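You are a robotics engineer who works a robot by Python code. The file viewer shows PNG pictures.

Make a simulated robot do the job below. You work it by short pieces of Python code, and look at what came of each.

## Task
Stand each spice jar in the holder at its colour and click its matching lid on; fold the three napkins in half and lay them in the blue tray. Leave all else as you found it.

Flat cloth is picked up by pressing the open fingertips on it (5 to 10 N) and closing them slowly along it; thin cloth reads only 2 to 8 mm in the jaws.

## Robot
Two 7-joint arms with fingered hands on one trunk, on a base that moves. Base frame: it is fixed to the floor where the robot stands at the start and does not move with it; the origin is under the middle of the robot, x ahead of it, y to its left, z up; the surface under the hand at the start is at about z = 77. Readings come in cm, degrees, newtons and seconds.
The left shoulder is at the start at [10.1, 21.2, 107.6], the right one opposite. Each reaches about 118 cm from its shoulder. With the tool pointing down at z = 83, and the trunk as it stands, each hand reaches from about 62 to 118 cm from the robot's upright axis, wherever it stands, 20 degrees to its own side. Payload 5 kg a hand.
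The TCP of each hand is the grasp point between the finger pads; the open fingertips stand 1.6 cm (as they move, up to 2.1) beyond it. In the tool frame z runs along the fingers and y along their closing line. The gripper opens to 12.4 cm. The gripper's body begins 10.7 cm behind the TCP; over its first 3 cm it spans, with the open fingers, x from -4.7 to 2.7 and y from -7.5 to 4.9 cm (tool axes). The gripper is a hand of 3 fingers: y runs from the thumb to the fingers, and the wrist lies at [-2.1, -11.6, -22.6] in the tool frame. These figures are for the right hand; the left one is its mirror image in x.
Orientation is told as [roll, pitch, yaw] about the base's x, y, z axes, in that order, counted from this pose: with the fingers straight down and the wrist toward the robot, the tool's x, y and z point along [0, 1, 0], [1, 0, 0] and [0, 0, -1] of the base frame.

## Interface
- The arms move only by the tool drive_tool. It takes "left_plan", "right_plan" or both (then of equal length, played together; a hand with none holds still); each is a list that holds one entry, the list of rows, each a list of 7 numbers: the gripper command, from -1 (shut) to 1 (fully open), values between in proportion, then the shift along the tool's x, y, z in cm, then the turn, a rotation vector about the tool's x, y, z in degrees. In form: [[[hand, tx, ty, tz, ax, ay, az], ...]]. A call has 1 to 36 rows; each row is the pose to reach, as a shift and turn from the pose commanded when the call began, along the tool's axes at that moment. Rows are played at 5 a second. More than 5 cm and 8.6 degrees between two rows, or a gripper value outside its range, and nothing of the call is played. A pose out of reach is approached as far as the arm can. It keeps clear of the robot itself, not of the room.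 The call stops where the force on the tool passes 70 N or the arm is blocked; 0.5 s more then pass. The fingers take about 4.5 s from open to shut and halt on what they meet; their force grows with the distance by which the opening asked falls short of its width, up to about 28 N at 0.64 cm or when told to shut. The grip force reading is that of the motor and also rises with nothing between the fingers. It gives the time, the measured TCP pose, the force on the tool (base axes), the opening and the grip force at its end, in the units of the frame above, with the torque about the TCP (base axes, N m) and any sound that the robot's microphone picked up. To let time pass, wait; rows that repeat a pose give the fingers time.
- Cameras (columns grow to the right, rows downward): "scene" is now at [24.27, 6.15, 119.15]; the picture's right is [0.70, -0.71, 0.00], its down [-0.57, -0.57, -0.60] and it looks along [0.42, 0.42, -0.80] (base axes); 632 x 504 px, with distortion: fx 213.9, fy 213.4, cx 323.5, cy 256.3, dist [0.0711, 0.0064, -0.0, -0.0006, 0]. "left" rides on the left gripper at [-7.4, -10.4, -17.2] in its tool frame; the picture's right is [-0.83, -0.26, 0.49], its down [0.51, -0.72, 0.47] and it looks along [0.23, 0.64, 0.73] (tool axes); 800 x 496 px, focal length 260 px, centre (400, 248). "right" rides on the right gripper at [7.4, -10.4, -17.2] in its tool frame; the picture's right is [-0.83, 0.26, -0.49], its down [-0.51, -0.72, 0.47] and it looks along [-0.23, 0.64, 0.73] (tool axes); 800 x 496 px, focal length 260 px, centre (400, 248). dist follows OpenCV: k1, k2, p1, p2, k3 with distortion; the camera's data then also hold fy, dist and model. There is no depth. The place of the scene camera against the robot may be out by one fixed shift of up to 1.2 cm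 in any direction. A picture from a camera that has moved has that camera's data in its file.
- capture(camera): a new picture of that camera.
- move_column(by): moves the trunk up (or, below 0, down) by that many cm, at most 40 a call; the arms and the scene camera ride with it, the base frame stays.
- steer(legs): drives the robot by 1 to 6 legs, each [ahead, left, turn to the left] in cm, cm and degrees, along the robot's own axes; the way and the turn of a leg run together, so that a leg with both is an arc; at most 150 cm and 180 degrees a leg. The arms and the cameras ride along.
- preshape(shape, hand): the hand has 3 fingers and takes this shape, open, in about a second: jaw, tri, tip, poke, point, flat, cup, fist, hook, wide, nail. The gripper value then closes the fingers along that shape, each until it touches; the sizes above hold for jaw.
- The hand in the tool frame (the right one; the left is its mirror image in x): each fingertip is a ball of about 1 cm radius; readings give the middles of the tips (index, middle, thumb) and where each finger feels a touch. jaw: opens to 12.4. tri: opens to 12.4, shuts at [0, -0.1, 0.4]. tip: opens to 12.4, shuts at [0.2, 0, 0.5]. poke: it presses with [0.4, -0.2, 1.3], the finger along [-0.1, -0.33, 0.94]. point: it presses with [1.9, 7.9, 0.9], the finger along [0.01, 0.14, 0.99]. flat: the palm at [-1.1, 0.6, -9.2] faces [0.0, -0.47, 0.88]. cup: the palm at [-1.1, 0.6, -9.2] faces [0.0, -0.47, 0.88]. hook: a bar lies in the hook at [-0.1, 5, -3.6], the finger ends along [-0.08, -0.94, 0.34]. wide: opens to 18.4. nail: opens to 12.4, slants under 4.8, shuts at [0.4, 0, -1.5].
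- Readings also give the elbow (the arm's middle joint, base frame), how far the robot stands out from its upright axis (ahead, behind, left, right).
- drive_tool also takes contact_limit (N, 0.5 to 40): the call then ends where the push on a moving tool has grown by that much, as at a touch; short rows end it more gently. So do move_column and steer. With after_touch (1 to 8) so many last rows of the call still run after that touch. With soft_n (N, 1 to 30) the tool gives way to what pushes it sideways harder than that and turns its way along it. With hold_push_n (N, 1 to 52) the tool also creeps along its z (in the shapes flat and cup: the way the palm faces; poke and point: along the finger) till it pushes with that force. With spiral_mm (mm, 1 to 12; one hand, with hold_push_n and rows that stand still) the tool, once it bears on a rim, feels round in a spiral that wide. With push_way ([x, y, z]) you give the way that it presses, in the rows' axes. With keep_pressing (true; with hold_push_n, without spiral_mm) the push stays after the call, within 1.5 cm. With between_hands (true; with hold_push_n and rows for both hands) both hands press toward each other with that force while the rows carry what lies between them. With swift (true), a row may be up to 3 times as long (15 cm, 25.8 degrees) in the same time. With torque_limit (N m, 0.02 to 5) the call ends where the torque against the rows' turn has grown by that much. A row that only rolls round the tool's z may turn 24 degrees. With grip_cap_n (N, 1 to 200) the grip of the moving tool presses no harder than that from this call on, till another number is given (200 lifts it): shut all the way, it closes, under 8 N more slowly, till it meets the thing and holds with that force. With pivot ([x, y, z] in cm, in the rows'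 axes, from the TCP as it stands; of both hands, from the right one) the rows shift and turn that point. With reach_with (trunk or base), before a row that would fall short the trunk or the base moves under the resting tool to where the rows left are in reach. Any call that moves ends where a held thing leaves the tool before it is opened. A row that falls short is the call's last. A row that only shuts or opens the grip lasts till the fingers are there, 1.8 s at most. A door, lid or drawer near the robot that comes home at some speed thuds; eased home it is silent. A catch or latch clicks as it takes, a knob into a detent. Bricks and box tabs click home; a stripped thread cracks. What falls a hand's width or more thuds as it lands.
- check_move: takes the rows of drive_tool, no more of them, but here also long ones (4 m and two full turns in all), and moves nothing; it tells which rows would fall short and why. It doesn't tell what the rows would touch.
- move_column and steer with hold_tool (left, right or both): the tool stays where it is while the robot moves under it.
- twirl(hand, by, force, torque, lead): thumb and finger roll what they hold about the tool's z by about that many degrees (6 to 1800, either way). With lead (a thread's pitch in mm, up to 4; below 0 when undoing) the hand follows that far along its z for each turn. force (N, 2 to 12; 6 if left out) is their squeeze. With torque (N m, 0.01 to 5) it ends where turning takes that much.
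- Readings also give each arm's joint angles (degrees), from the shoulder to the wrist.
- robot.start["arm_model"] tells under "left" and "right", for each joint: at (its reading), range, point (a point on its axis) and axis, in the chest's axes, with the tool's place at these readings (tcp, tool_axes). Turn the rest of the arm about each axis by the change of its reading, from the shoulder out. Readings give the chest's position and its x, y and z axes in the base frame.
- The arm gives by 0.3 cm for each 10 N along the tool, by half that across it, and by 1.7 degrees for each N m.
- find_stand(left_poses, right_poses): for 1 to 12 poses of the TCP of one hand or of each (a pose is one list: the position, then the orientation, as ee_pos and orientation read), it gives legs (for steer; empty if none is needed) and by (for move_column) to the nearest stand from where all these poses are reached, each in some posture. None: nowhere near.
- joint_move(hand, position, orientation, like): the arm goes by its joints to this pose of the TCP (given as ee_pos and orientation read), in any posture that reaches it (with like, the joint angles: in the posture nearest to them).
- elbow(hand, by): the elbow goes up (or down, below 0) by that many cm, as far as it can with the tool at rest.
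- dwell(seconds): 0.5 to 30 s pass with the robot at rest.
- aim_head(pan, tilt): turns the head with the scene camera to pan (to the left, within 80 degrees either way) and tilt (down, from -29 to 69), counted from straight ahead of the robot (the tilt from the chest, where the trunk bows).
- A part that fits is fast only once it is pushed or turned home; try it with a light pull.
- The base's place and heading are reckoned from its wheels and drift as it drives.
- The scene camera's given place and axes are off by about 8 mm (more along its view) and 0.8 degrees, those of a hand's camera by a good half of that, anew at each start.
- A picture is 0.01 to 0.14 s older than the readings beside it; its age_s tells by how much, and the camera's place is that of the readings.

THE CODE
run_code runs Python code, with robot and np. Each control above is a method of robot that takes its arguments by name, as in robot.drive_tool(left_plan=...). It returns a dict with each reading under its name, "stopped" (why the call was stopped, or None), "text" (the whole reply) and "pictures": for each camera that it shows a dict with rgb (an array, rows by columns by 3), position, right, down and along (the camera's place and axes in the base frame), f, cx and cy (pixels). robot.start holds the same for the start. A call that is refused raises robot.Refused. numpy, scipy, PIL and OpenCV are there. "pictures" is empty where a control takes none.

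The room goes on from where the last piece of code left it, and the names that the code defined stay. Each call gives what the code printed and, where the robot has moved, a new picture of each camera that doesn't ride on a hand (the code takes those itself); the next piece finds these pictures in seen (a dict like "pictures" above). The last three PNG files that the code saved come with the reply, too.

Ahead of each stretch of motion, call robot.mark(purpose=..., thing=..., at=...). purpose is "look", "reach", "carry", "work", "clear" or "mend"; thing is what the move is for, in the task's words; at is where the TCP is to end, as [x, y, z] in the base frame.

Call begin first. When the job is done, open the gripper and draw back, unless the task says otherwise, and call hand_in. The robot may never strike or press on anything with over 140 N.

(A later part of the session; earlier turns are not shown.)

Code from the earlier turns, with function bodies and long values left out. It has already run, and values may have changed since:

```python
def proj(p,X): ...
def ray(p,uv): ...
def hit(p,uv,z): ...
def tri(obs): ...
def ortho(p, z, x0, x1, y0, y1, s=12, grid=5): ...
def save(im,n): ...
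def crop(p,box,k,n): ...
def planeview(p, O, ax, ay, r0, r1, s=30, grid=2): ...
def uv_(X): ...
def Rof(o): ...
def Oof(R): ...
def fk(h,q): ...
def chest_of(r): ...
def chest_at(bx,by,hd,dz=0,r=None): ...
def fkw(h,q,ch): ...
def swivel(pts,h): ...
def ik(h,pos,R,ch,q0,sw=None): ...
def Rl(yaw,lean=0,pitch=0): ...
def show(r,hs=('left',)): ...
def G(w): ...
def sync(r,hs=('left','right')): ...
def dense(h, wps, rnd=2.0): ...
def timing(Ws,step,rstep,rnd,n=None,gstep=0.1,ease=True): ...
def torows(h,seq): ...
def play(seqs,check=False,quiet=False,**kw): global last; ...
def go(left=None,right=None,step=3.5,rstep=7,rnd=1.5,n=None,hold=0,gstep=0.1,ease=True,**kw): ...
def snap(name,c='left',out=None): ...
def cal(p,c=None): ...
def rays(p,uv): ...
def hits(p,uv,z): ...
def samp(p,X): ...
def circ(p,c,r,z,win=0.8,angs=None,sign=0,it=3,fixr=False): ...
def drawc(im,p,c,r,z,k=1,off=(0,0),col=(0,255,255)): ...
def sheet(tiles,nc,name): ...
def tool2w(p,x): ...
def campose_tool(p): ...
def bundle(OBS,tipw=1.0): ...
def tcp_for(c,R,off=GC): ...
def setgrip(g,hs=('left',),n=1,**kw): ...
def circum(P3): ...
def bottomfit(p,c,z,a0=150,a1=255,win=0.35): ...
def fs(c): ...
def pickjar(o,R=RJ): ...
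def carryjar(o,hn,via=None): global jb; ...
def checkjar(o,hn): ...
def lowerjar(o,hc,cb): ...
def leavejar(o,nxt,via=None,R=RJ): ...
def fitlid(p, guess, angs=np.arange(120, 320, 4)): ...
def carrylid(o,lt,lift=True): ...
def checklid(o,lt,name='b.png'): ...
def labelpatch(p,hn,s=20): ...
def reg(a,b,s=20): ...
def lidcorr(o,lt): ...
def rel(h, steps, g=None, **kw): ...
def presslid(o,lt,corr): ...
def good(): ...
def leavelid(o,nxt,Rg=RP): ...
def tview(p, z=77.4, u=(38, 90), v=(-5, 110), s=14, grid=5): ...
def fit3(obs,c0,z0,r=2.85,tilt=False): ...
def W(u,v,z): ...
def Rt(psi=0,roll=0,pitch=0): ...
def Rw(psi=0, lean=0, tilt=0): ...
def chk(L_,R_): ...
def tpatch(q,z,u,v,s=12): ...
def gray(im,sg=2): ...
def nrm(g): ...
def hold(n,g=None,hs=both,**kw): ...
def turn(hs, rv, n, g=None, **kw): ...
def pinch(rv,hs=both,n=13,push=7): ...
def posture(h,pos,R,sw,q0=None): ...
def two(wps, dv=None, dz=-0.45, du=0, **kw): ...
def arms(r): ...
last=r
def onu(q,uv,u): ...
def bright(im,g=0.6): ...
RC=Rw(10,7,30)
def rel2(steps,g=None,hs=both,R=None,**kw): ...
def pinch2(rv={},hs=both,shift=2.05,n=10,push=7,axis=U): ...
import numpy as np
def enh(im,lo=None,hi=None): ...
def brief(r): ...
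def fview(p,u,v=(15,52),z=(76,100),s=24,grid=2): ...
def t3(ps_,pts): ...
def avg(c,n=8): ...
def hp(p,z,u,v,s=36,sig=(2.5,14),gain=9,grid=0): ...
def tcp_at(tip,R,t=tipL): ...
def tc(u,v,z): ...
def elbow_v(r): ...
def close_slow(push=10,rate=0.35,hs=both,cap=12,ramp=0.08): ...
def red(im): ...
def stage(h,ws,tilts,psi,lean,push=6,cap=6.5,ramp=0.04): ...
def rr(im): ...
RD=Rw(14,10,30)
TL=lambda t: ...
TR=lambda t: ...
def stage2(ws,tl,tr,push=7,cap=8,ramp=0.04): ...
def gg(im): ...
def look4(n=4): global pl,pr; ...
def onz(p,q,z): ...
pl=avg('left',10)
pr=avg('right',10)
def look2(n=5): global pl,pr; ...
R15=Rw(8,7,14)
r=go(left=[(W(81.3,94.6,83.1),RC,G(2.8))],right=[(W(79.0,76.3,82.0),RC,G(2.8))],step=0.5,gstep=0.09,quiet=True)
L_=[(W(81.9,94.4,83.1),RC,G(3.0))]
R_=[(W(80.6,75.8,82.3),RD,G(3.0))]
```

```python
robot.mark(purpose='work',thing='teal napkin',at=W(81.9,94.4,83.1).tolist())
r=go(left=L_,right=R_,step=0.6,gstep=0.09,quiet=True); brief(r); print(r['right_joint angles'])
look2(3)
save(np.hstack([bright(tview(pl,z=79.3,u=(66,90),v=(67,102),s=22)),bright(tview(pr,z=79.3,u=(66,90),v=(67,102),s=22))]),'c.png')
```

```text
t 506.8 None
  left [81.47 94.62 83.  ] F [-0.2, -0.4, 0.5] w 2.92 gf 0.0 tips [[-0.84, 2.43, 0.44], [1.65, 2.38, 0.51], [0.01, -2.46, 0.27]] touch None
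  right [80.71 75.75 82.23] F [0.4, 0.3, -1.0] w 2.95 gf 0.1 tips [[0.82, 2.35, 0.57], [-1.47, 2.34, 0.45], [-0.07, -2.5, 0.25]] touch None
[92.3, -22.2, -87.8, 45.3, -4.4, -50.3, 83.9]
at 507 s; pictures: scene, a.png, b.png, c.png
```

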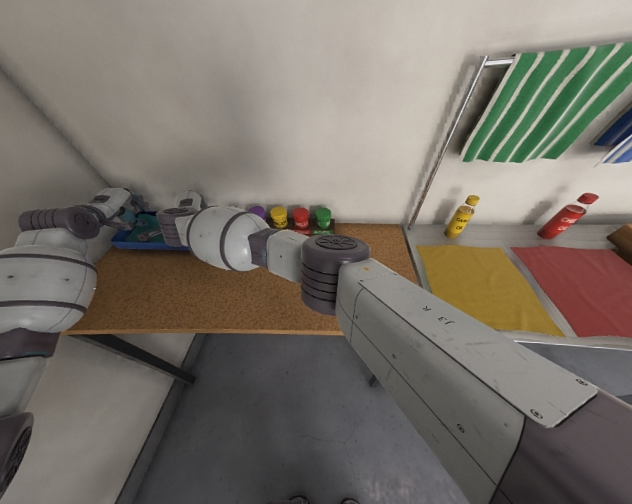

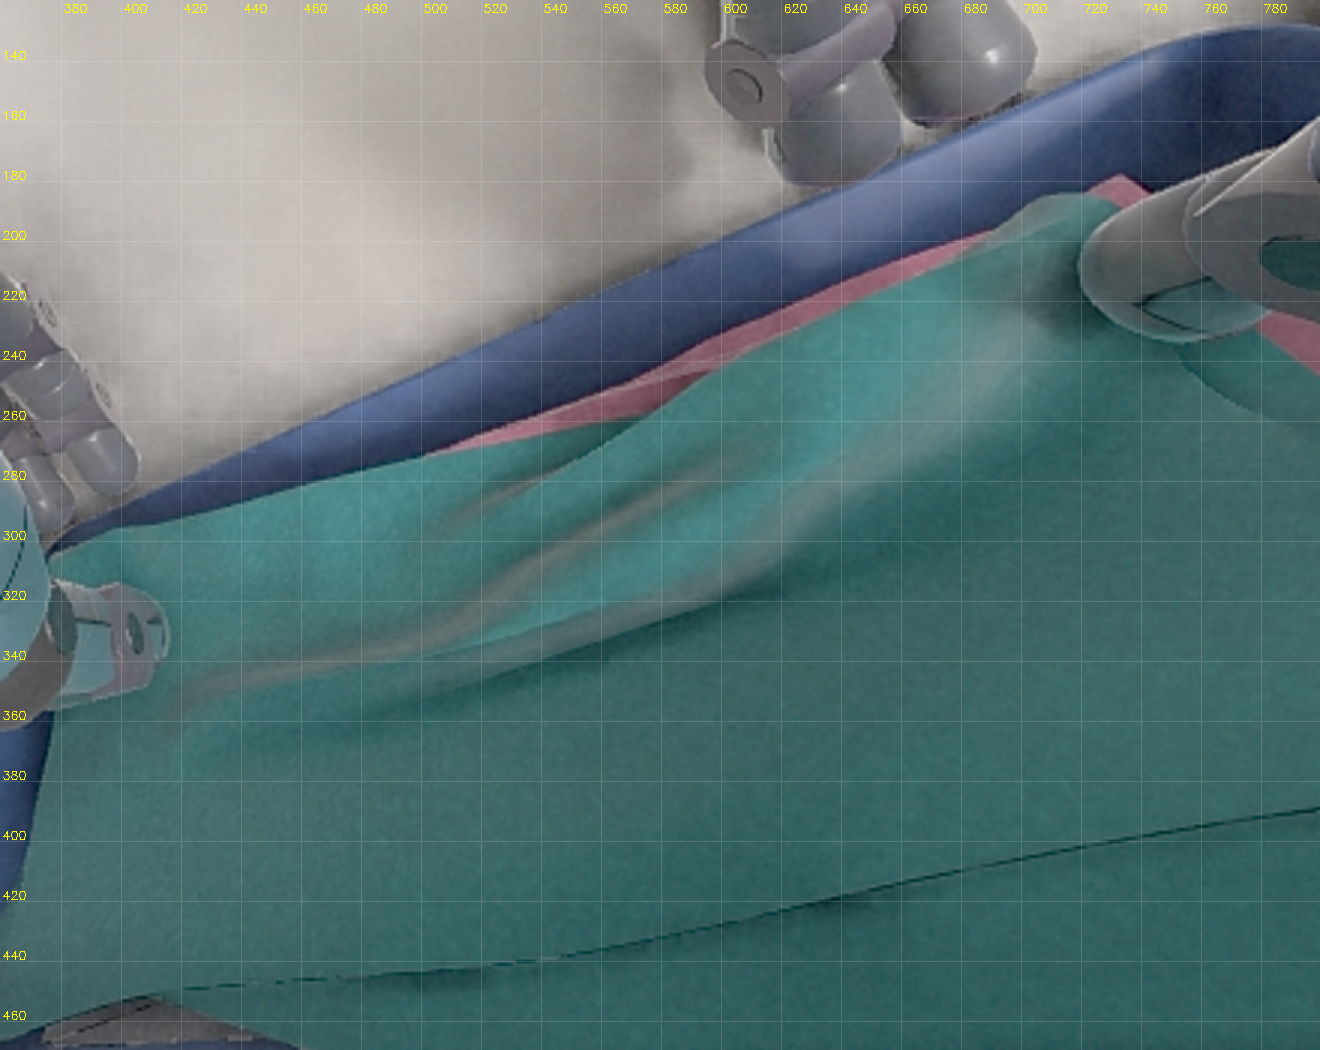

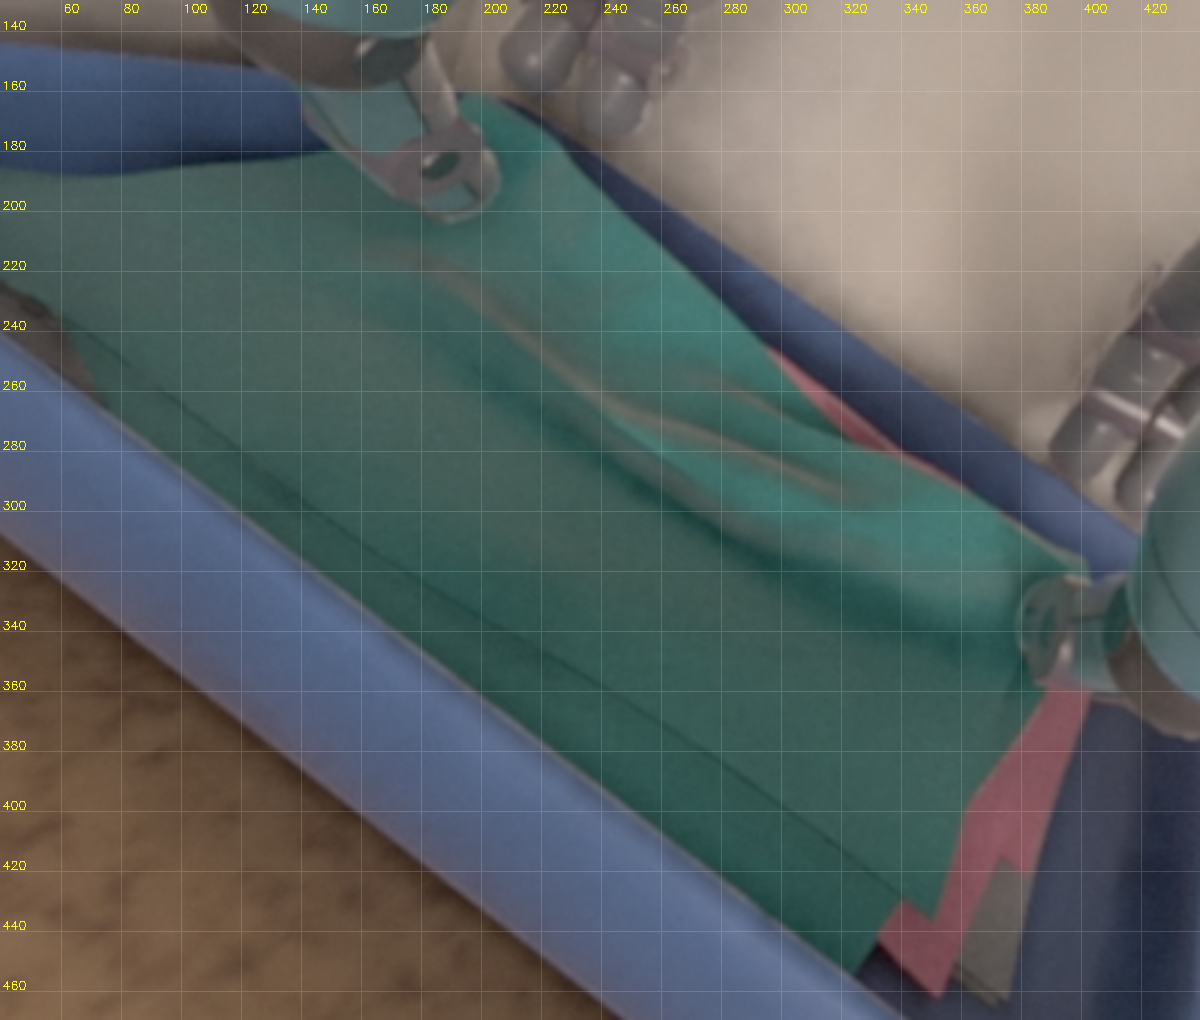

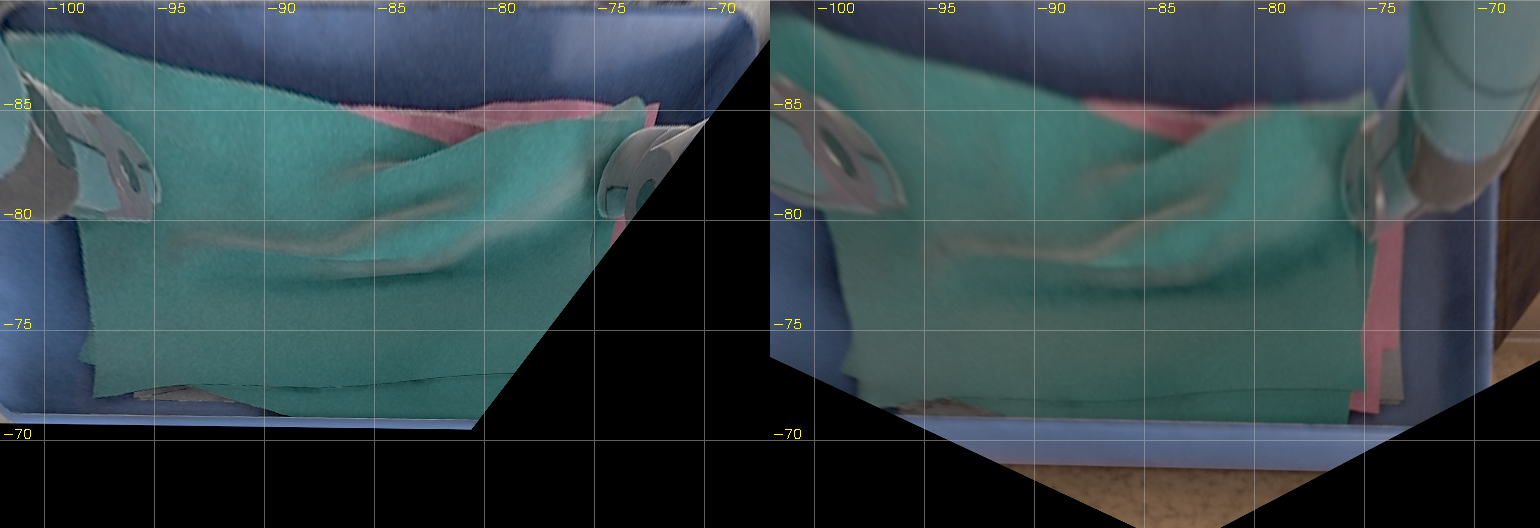

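```python
P=[pl,pr]
print('right end',t3(P,[(722,184),(400,316)]))
print('notch',t3(P,[(577,257),(330,277)]))
for z in (80,81,82,83):
    print(z,'L',[onz(pl,q,z)[:2].round(1).tolist() for q in [(378,304),(400,295),(450,283),(500,271),(620,228),(680,203),(720,184)]])
    print(z,'R',[onz(pr,q,z)[:2].round(1).tolist() for q in [(197,161),(225,176),(255,207),(295,245),(350,287),(380,305),(400,316)]])
print(uv_(np.array(cal(pl)['position'])),uv_(np.array(cal(pr)['position'])))
ps=avg('scene',8); ps2=dict(ps); ps2['rgb']=bright(ps['rgb']); crop(ps2,(100,195,200,260),12,'a.png')
```

```text
right end (array([79.76, 75.61, 82.73]), [0.13, 0.13])
notch (array([79.81, 81.82, 81.9 ]), [0.02, 0.02])
80 L [[87.3, 100.5], [87.2, 97.4], [85.5, 91.2], [84.3, 86.6], [83.7, 78.5], [83.9, 75.3], [84.2, 73.3]]
80 R [[87.0, 102.5], [87.9, 99.6], [85.9, 93.7], [84.1, 87.3], [83.6, 80.5], [84.0, 77.2], [84.4, 75.0]]
81 L [[85.5, 99.1], [85.4, 96.2], [83.9, 90.6], [82.8, 86.3], [82.2, 78.9], [82.4, 76.0], [82.6, 74.1]]
81 R [[85.0, 100.6], [85.8, 97.9], [84.0, 92.4], [82.4, 86.6], [81.8, 80.3], [82.2, 77.3], [82.6, 75.3]]
82 L [[83.8, 97.7], [83.6, 95.1], [82.3, 89.9], [81.2, 86.0], [80.8, 79.3], [80.9, 76.6], [81.1, 74.9]]
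82 R [[83.0, 98.6], [83.7, 96.2], [82.0, 91.2], [80.6, 85.8], [80.1, 80.1], [80.4, 77.4], [80.8, 75.5]]
83 L [[82.0, 96.3], [81.9, 93.9], [80.7, 89.3], [79.7, 85.8], [79.3, 79.7], [79.4, 77.3], [79.6, 75.7]]
83 R [[81.0, 96.6], [81.6, 94.4], [80.1, 89.9], [78.8, 85.1], [78.4, 79.9], [78.7, 77.4], [79.0, 75.7]]
[65.71 83.28 92.25] [61.88 77.95 92.5 ]
at 507 s; pictures: a.png
```

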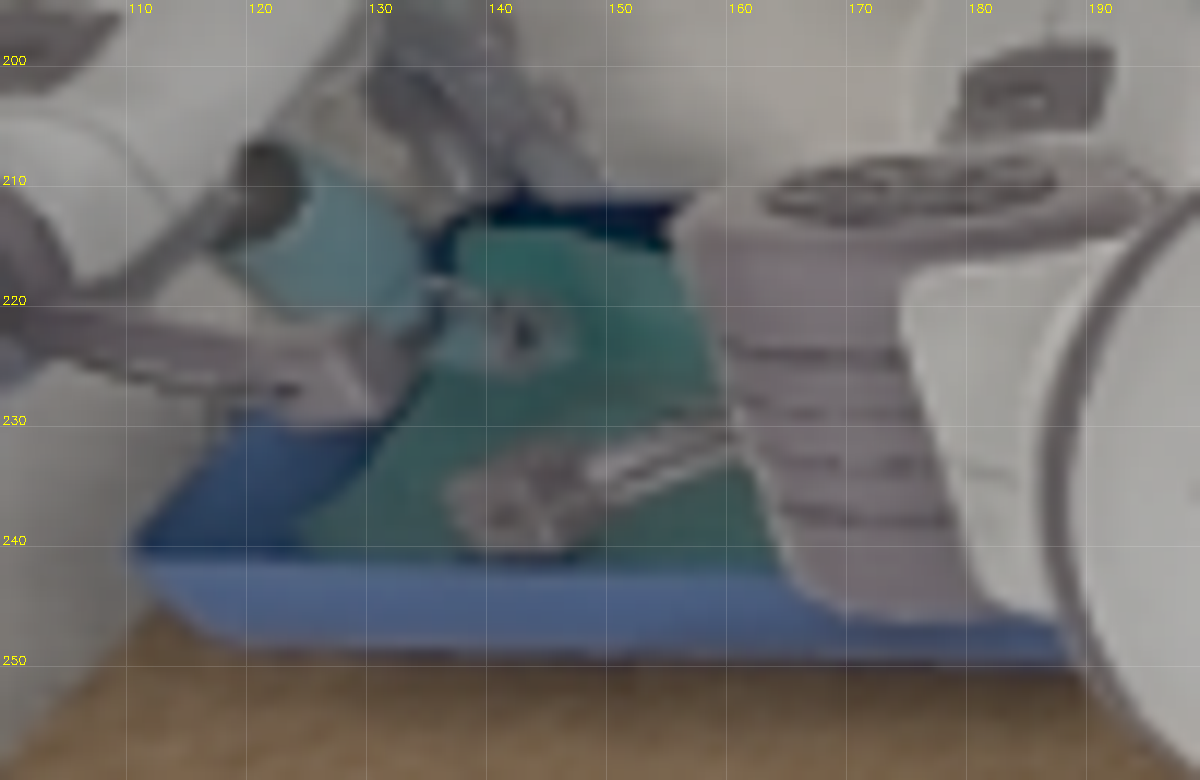

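```python
robot.mark(purpose='work',thing='teal napkin',at=W(83.1,94.4,82.8).tolist())
L_=[(W(82.6,94.4,83.1),RC,G(2.2)),(W(83.2,94.4,82.8),RC,G(1.7))]
R_=[(W(81.9,76.2,82.6),Rw(15,11,30),G(2.2)),(W(82.7,76.2,82.2),Rw(16,11.5,30),G(1.7))]
c=go(left=L_,right=R_,step=0.5,gstep=0.06,rnd=0.3,check=True)
if 'every row is in reach' in c['text']:
    r=go(left=L_,right=R_,step=0.5,gstep=0.06,rnd=0.3,contact_limit=5,quiet=True); brief(r); print(r['right_joint angles'])
    look2(3)
    save(np.hstack([bright(tview(pl,z=79.8,u=(66,90),v=(67,102),s=22)),bright(tview(pr,z=79.8,u=(66,90),v=(67,102),s=22))]),'c.png')
```

```text
every row is in reach
left fingertips at the last pose, as now bent (base frame): [[70.0, 106.1, 83.4], [69.2, 108.3, 83.5], [65.7, 105.3, 81.1]]
right fingertips at the last pose, as now bent (base frame): [[71.9, 89.6, 83.0], [73.0, 87.6, 83.0], [68.5, 86.9, 80.6]]
t 508.6 stopped in row 6 (right hand): the force on the tool changed by as much as was asked; the commanded pose now lies on the row's line, as far along as the tool got
  left [82.41 94.65 82.92] F [0.1, -0.4, 0.4] w 2.05 gf 16.1 tips [[-0.8, 1.44, 0.3], [1.56, 1.82, 0.23], [-0.09, -1.23, 0.1]] touch None
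  right [82.   76.15 82.51] F [0.2, 0.6, -0.4] w 1.73 gf 16.7 tips [[0.72, 1.02, 0.24], [-1.45, 1.38, 0.14], [0.11, -0.46, -0.1]] touch None
[92.6, -23.3, -87.3, 41.7, -4.6, -46.3, 83.5]
at 509 s; pictures: scene, a.png, b.png, c.png
```

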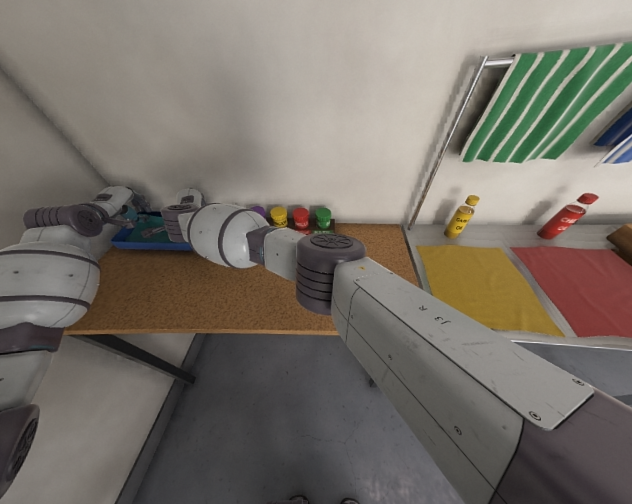

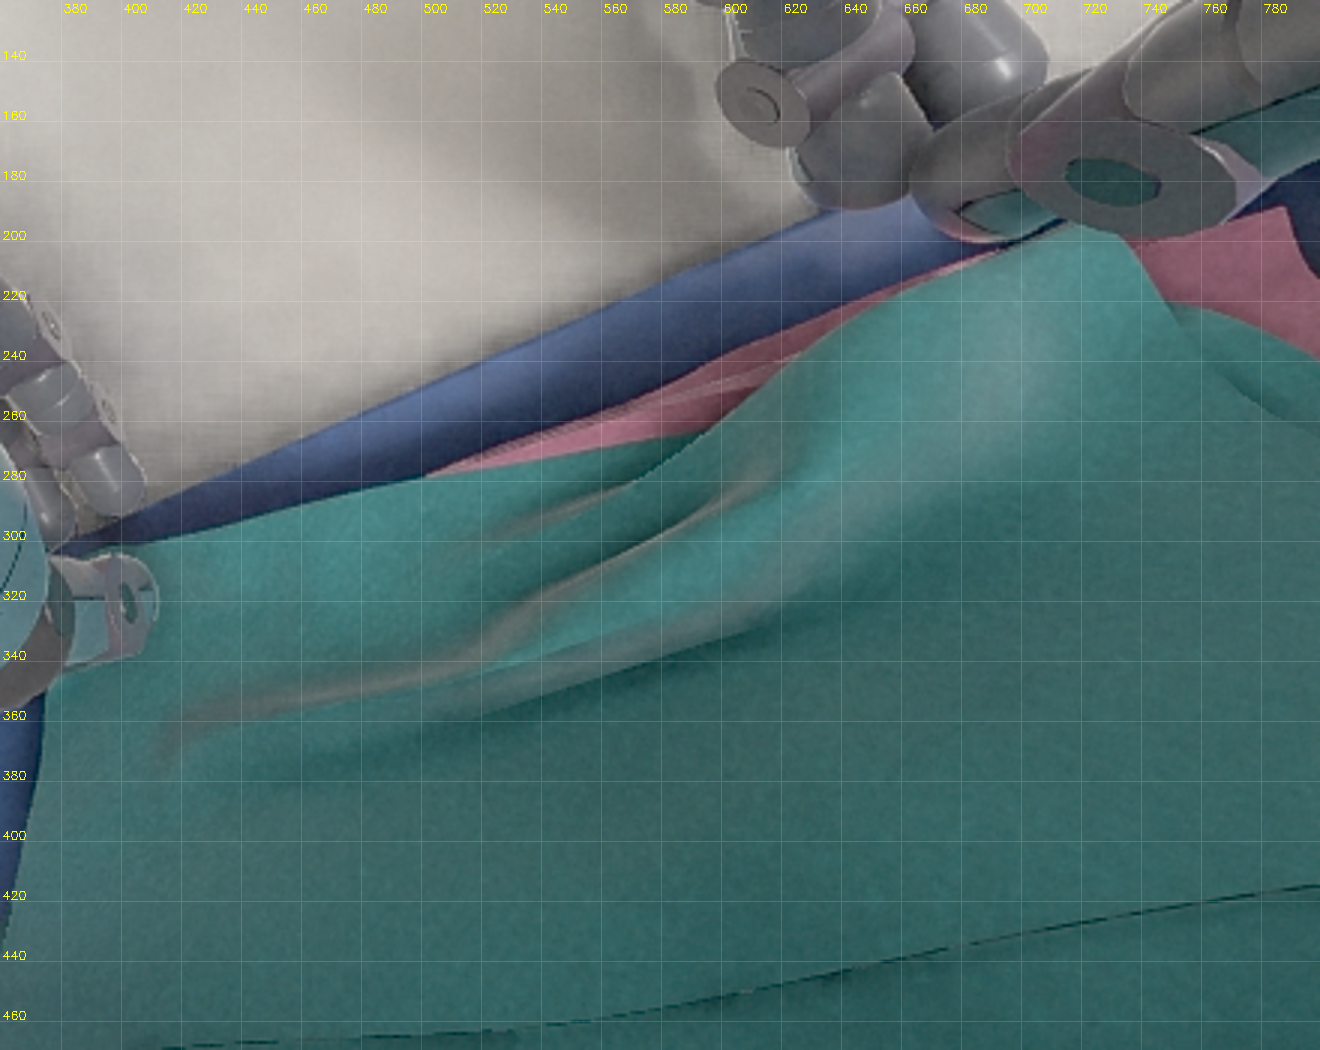

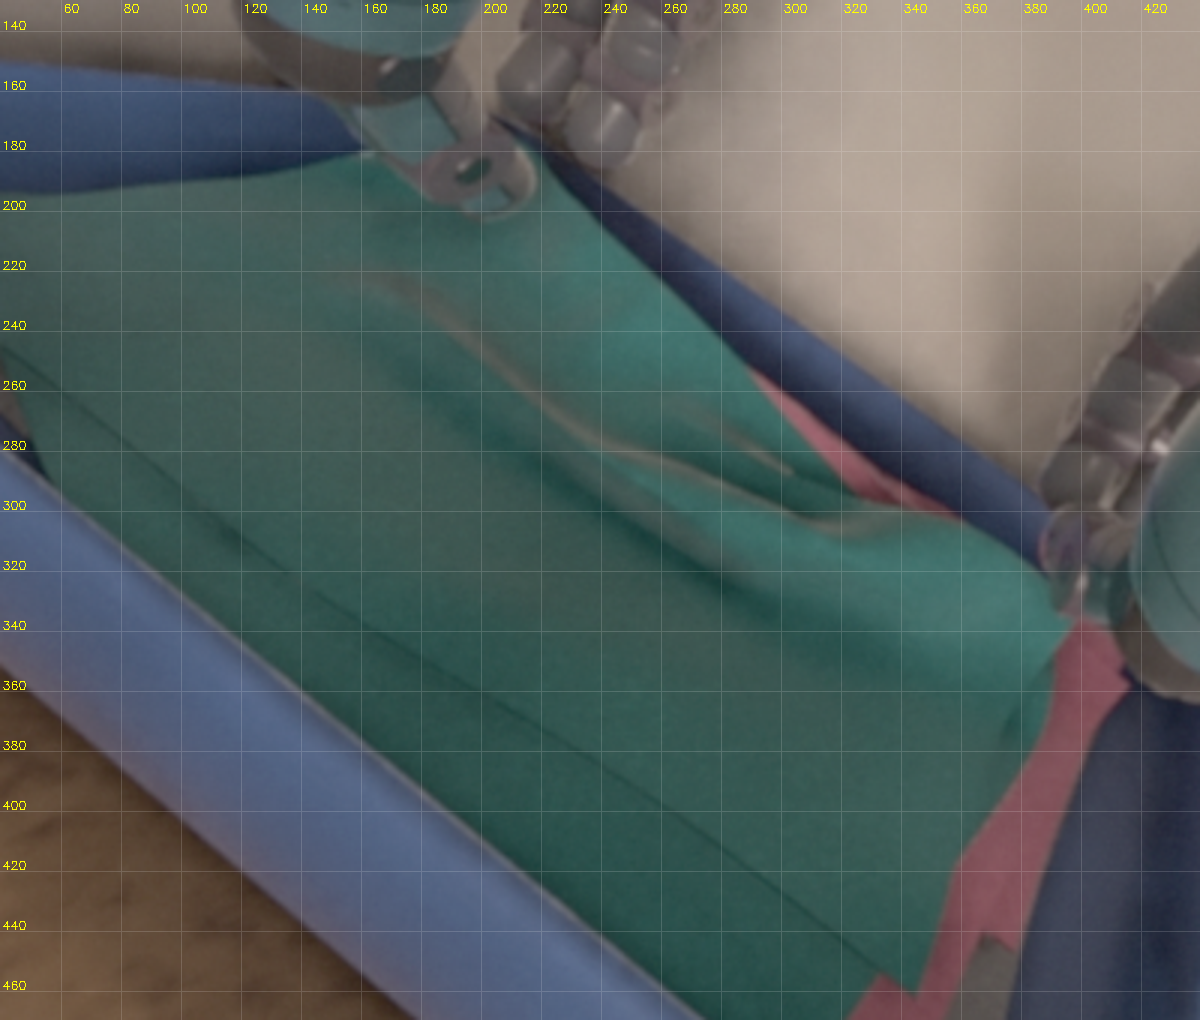

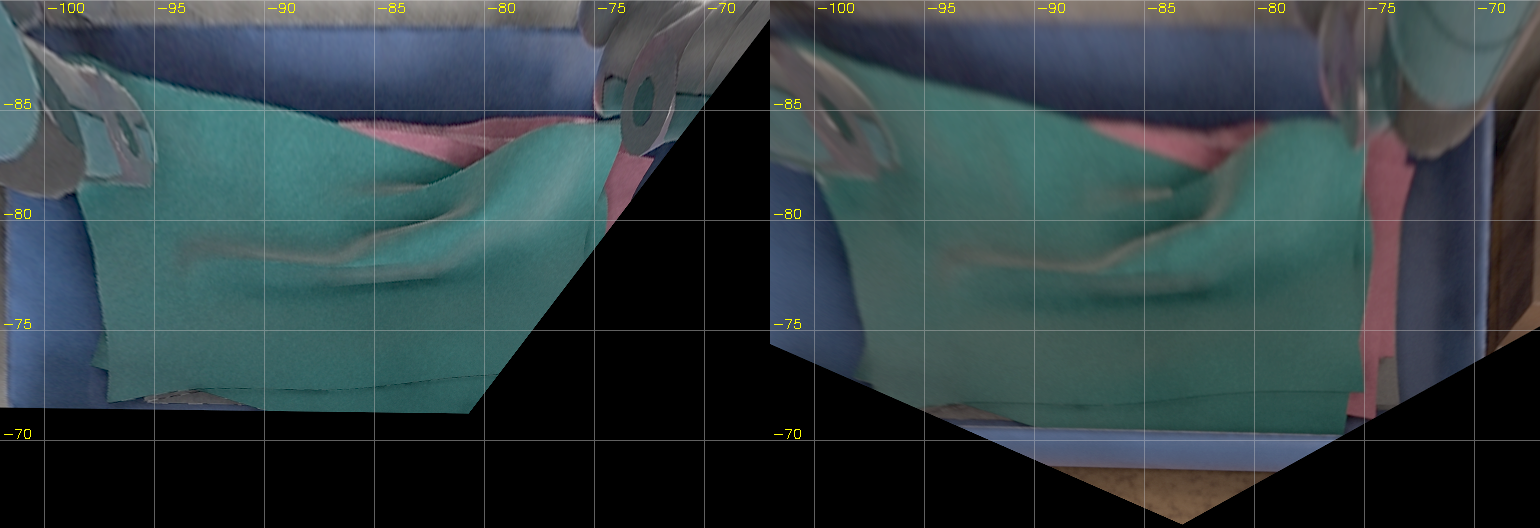

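```python
robot.mark(purpose='work',thing='teal napkin',at=W(83.0,94.6,81.2).tolist())
RE=Rw(15,11,30)
r=go(left=[(W(82.7,94.6,83.5),RC,-1)],right=[(W(81.7,76.2,83.1),RE,-1)],step=0.5,gstep=0.08,grip_cap_n=10,quiet=True); brief(r)
if not r['stopped']:
    r=go(left=[(W(83.1,94.8,81.2),RC,-1)],right=[(W(82.2,76.2,80.7),RE,-1)],step=0.45,contact_limit=4,quiet=True); brief(r)
look2(3)
save(np.hstack([bright(tview(pl,z=79.3,u=(66,90),v=(67,102),s=22)),bright(tview(pr,z=79.3,u=(66,90),v=(67,102),s=22))]),'c.png')
```

```text
t 511.4 None
  left [82.66 94.53 83.42] F [0.2, -0.5, 0.2] w 0.0 gf 2.9 tips [[-0.97, 0.58, 0.56], [1.52, 0.68, 0.49], [-0.03, -0.84, 0.48]] touch None
  right [81.69 76.24 83.1 ] F [0.4, 0.4, -1.2] w 0.0 gf 2.4 tips [[0.93, 0.72, 0.56], [-1.5, 0.57, 0.45], [0.04, -0.79, 0.28]] touch None
t 513.2 None
  left [83.04 94.69 81.31] F [0.2, -0.4, 0.3] w 0.0 gf 9.9 tips [[-0.8, 0.46, 0.53], [1.58, 0.44, 0.39], [0.08, -0.71, 0.27]] touch None
  right [82.09 76.08 81.25] F [0.4, 0.4, -0.7] w 0.0 gf 10.1 tips [[0.89, 0.58, 0.61], [-1.61, 0.29, 0.41], [-0.08, -0.68, 0.4]] touch None
at 514 s; pictures: scene, a.png, b.png, c.png
```

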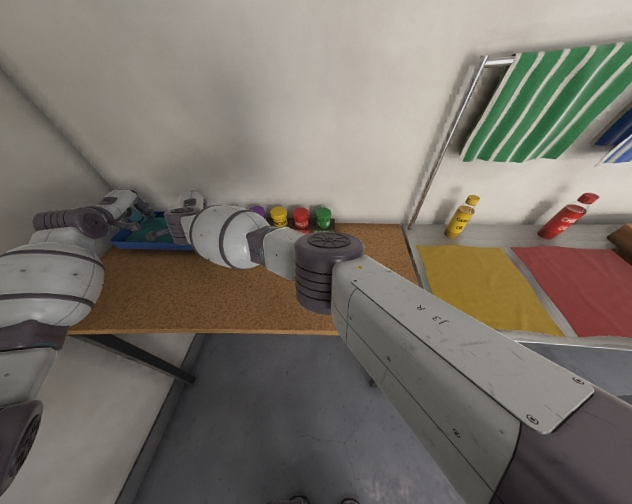

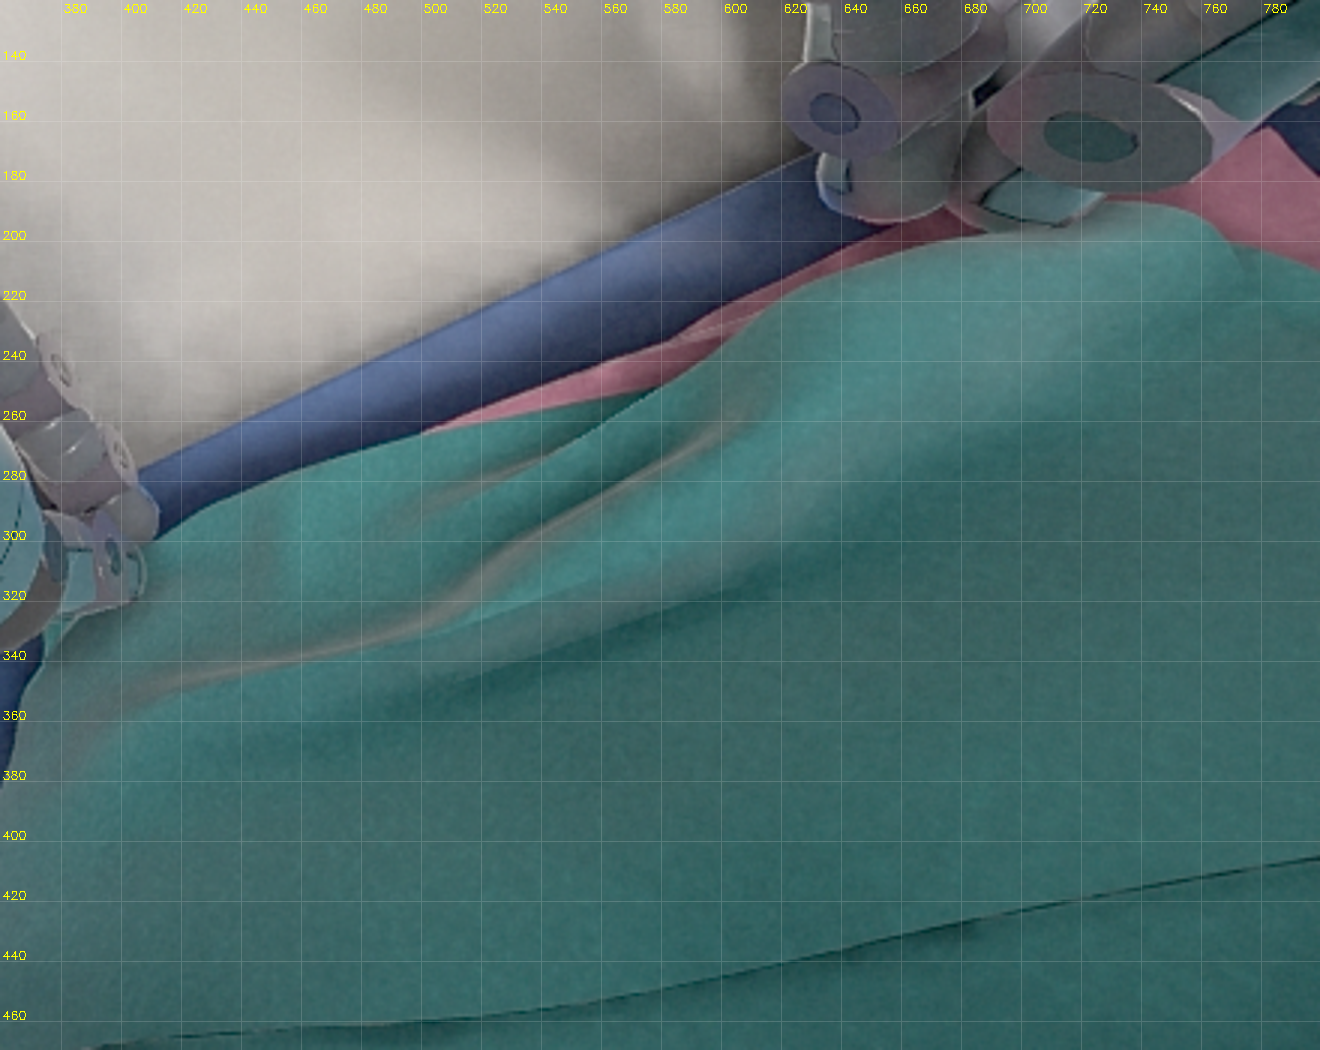

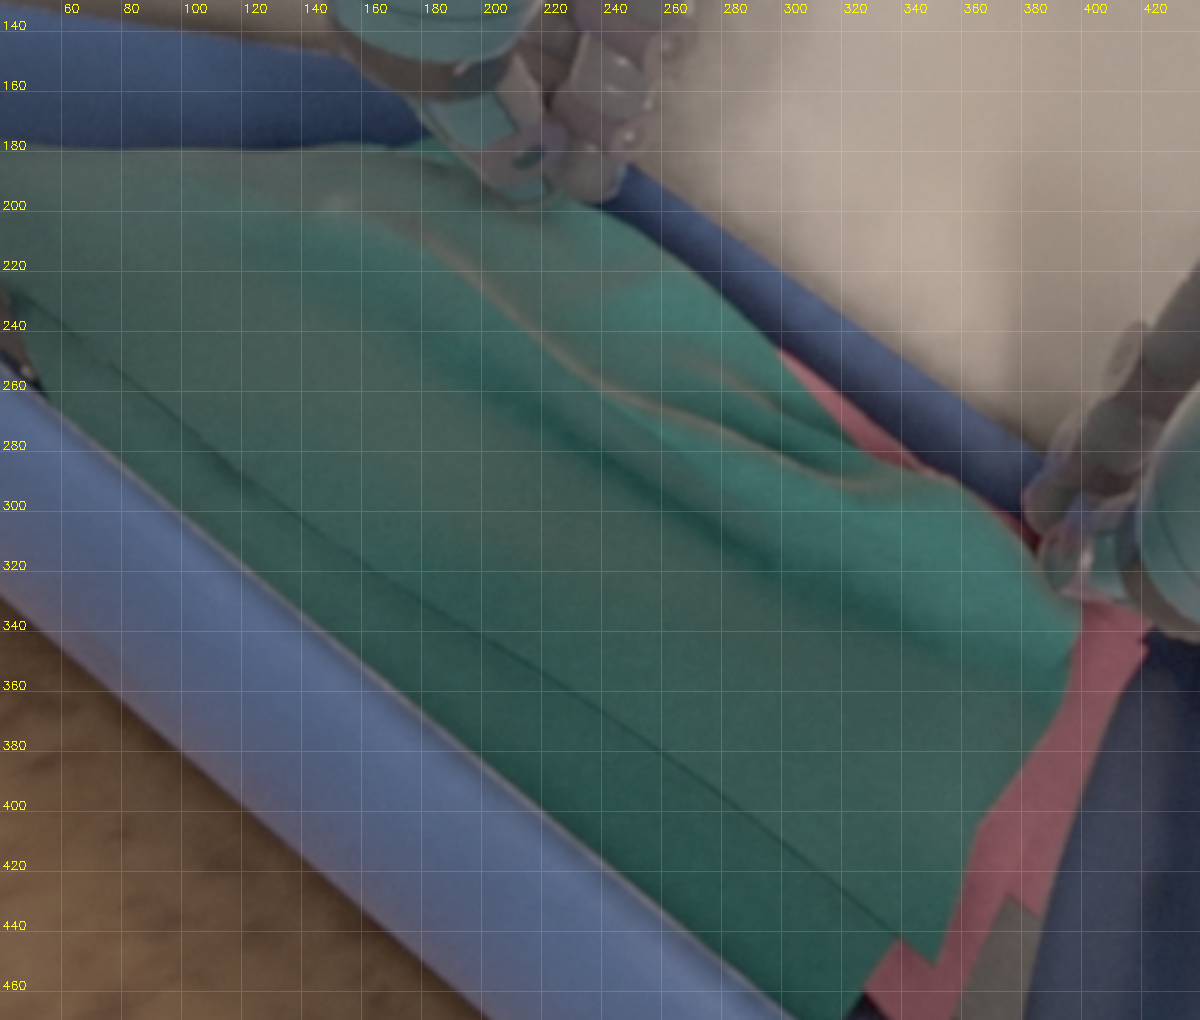

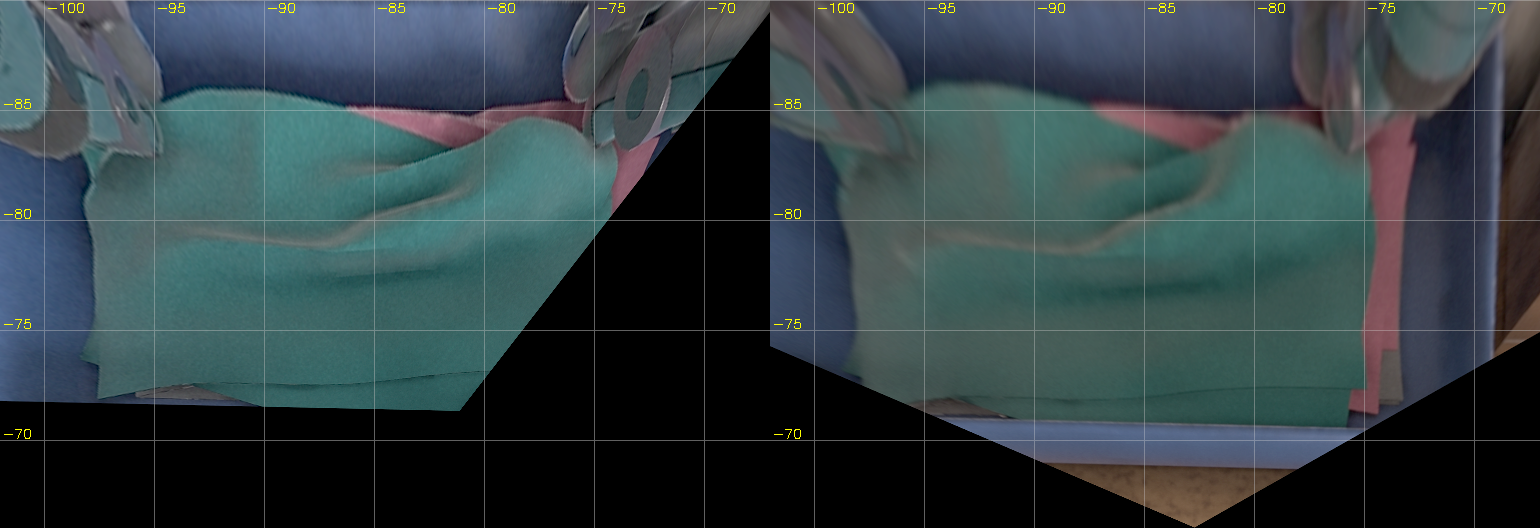

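```python
robot.mark(purpose='clear',thing='teal napkin',at=W(77,92,88).tolist())
RB=Rw(9,6.5,25)
r=go(left=[(W(82.8,94.6,84.3),RC,-1),(W(77,91.5,88.5),RB,-1)],right=[(W(81.9,76.2,83.9),RE,-1),(W(76.5,72.8,88.5),RB,-1)],step=1.5,rnd=1.0,quiet=True); brief(r); arms(r)
pl=avg('left',6); pr=avg('right',6)
save(bright(np.vstack([pl['rgb'],pr['rgb']])),'a.png')
save(np.hstack([bright(tview(pl,z=79.0,u=(66,90),v=(67,102),s=22)),bright(tview(pr,z=79.0,u=(66,90),v=(67,102),s=22))]),'c.png')
```

```text
t 516.6 None
  left [76.97 91.43 88.57] F [0.1, -0.2, 0.3] w 0.0 gf 2.7 tips [[-0.95, 0.67, 0.56], [1.61, 0.57, 0.46], [0.08, -0.71, 0.27]] touch None
  right [76.42 72.66 88.97] F [0.8, 0.2, -0.9] w 0.0 gf 2.9 tips [[0.89, 0.71, 0.44], [-1.71, 0.57, 0.5], [-0.13, -0.66, 0.29]] touch None
left tcp [76.97 91.43 88.57] swivel 37 elbow [16. 82. 89.] bulge [41. 87. 97.] wrist [ 57.  89. 104.]
right tcp [76.42 72.66 88.97] swivel 70 elbow [ 45.  23. 106.] bulge [ 54.  49. 104.] wrist [ 57.  66. 104.]
at 517 s; pictures: scene, a.png, c.png
```

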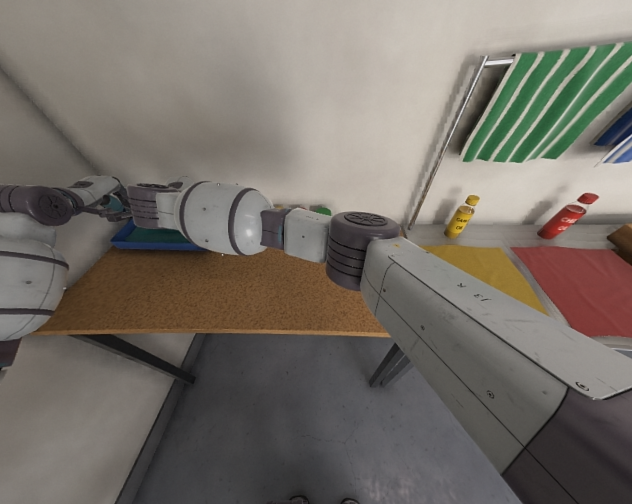

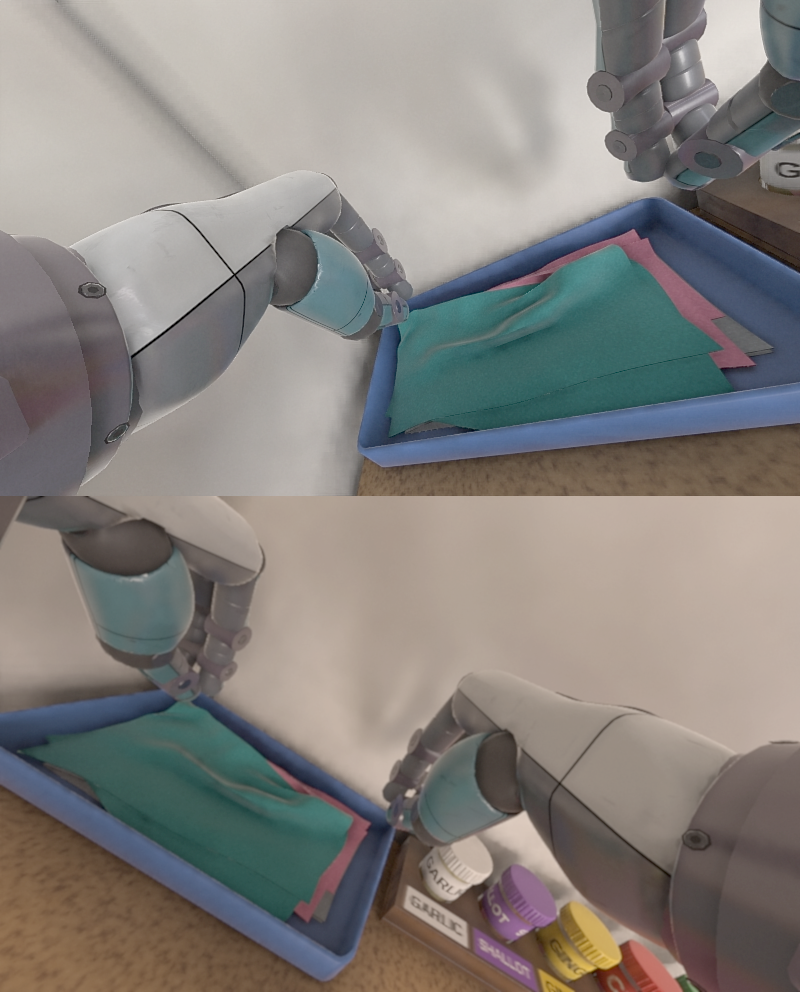

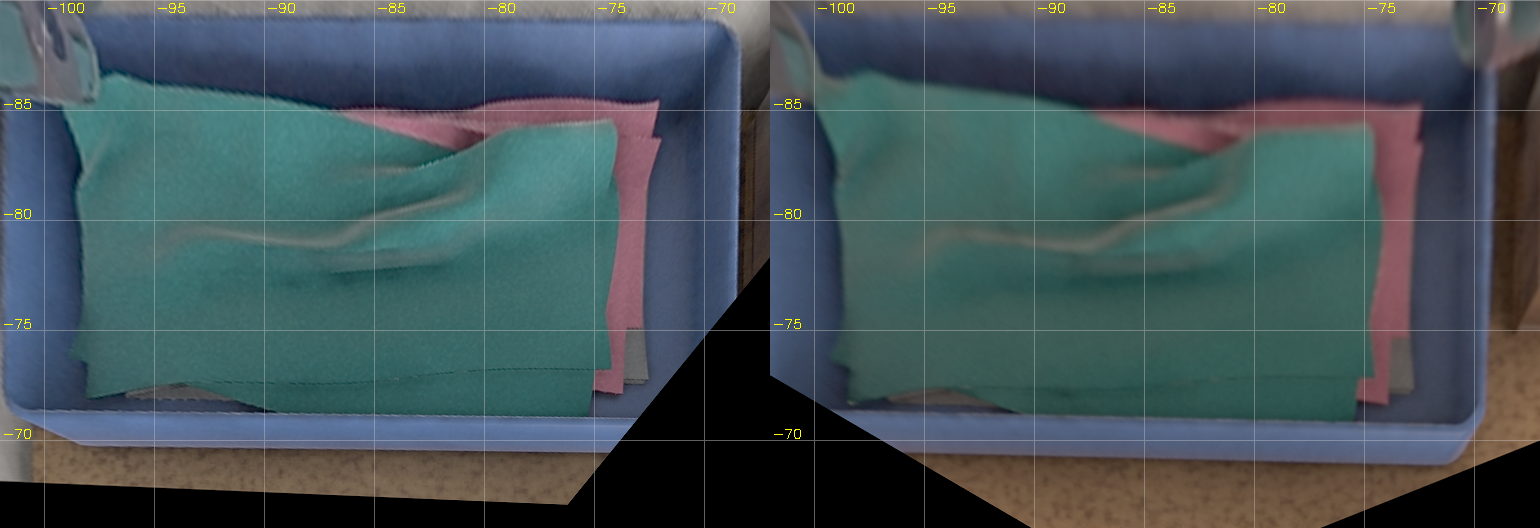

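```python
pl2=dict(pl); pl2['rgb']=bright(pl['rgb']); pr2=dict(pr); pr2['rgb']=bright(pr['rgb'])
crop(pl2,(370,210,790,450),4,'a.png'); crop(pr2,(0,180,400,450),4,'b.png')
print(uv_(np.array(cal(pl)['position'])),uv_(np.array(cal(pr)['position'])))
```

```text
[61.82 80.64 99.34] [ 59.    76.63 100.97]
at 517 s; pictures: a.png, b.png
```

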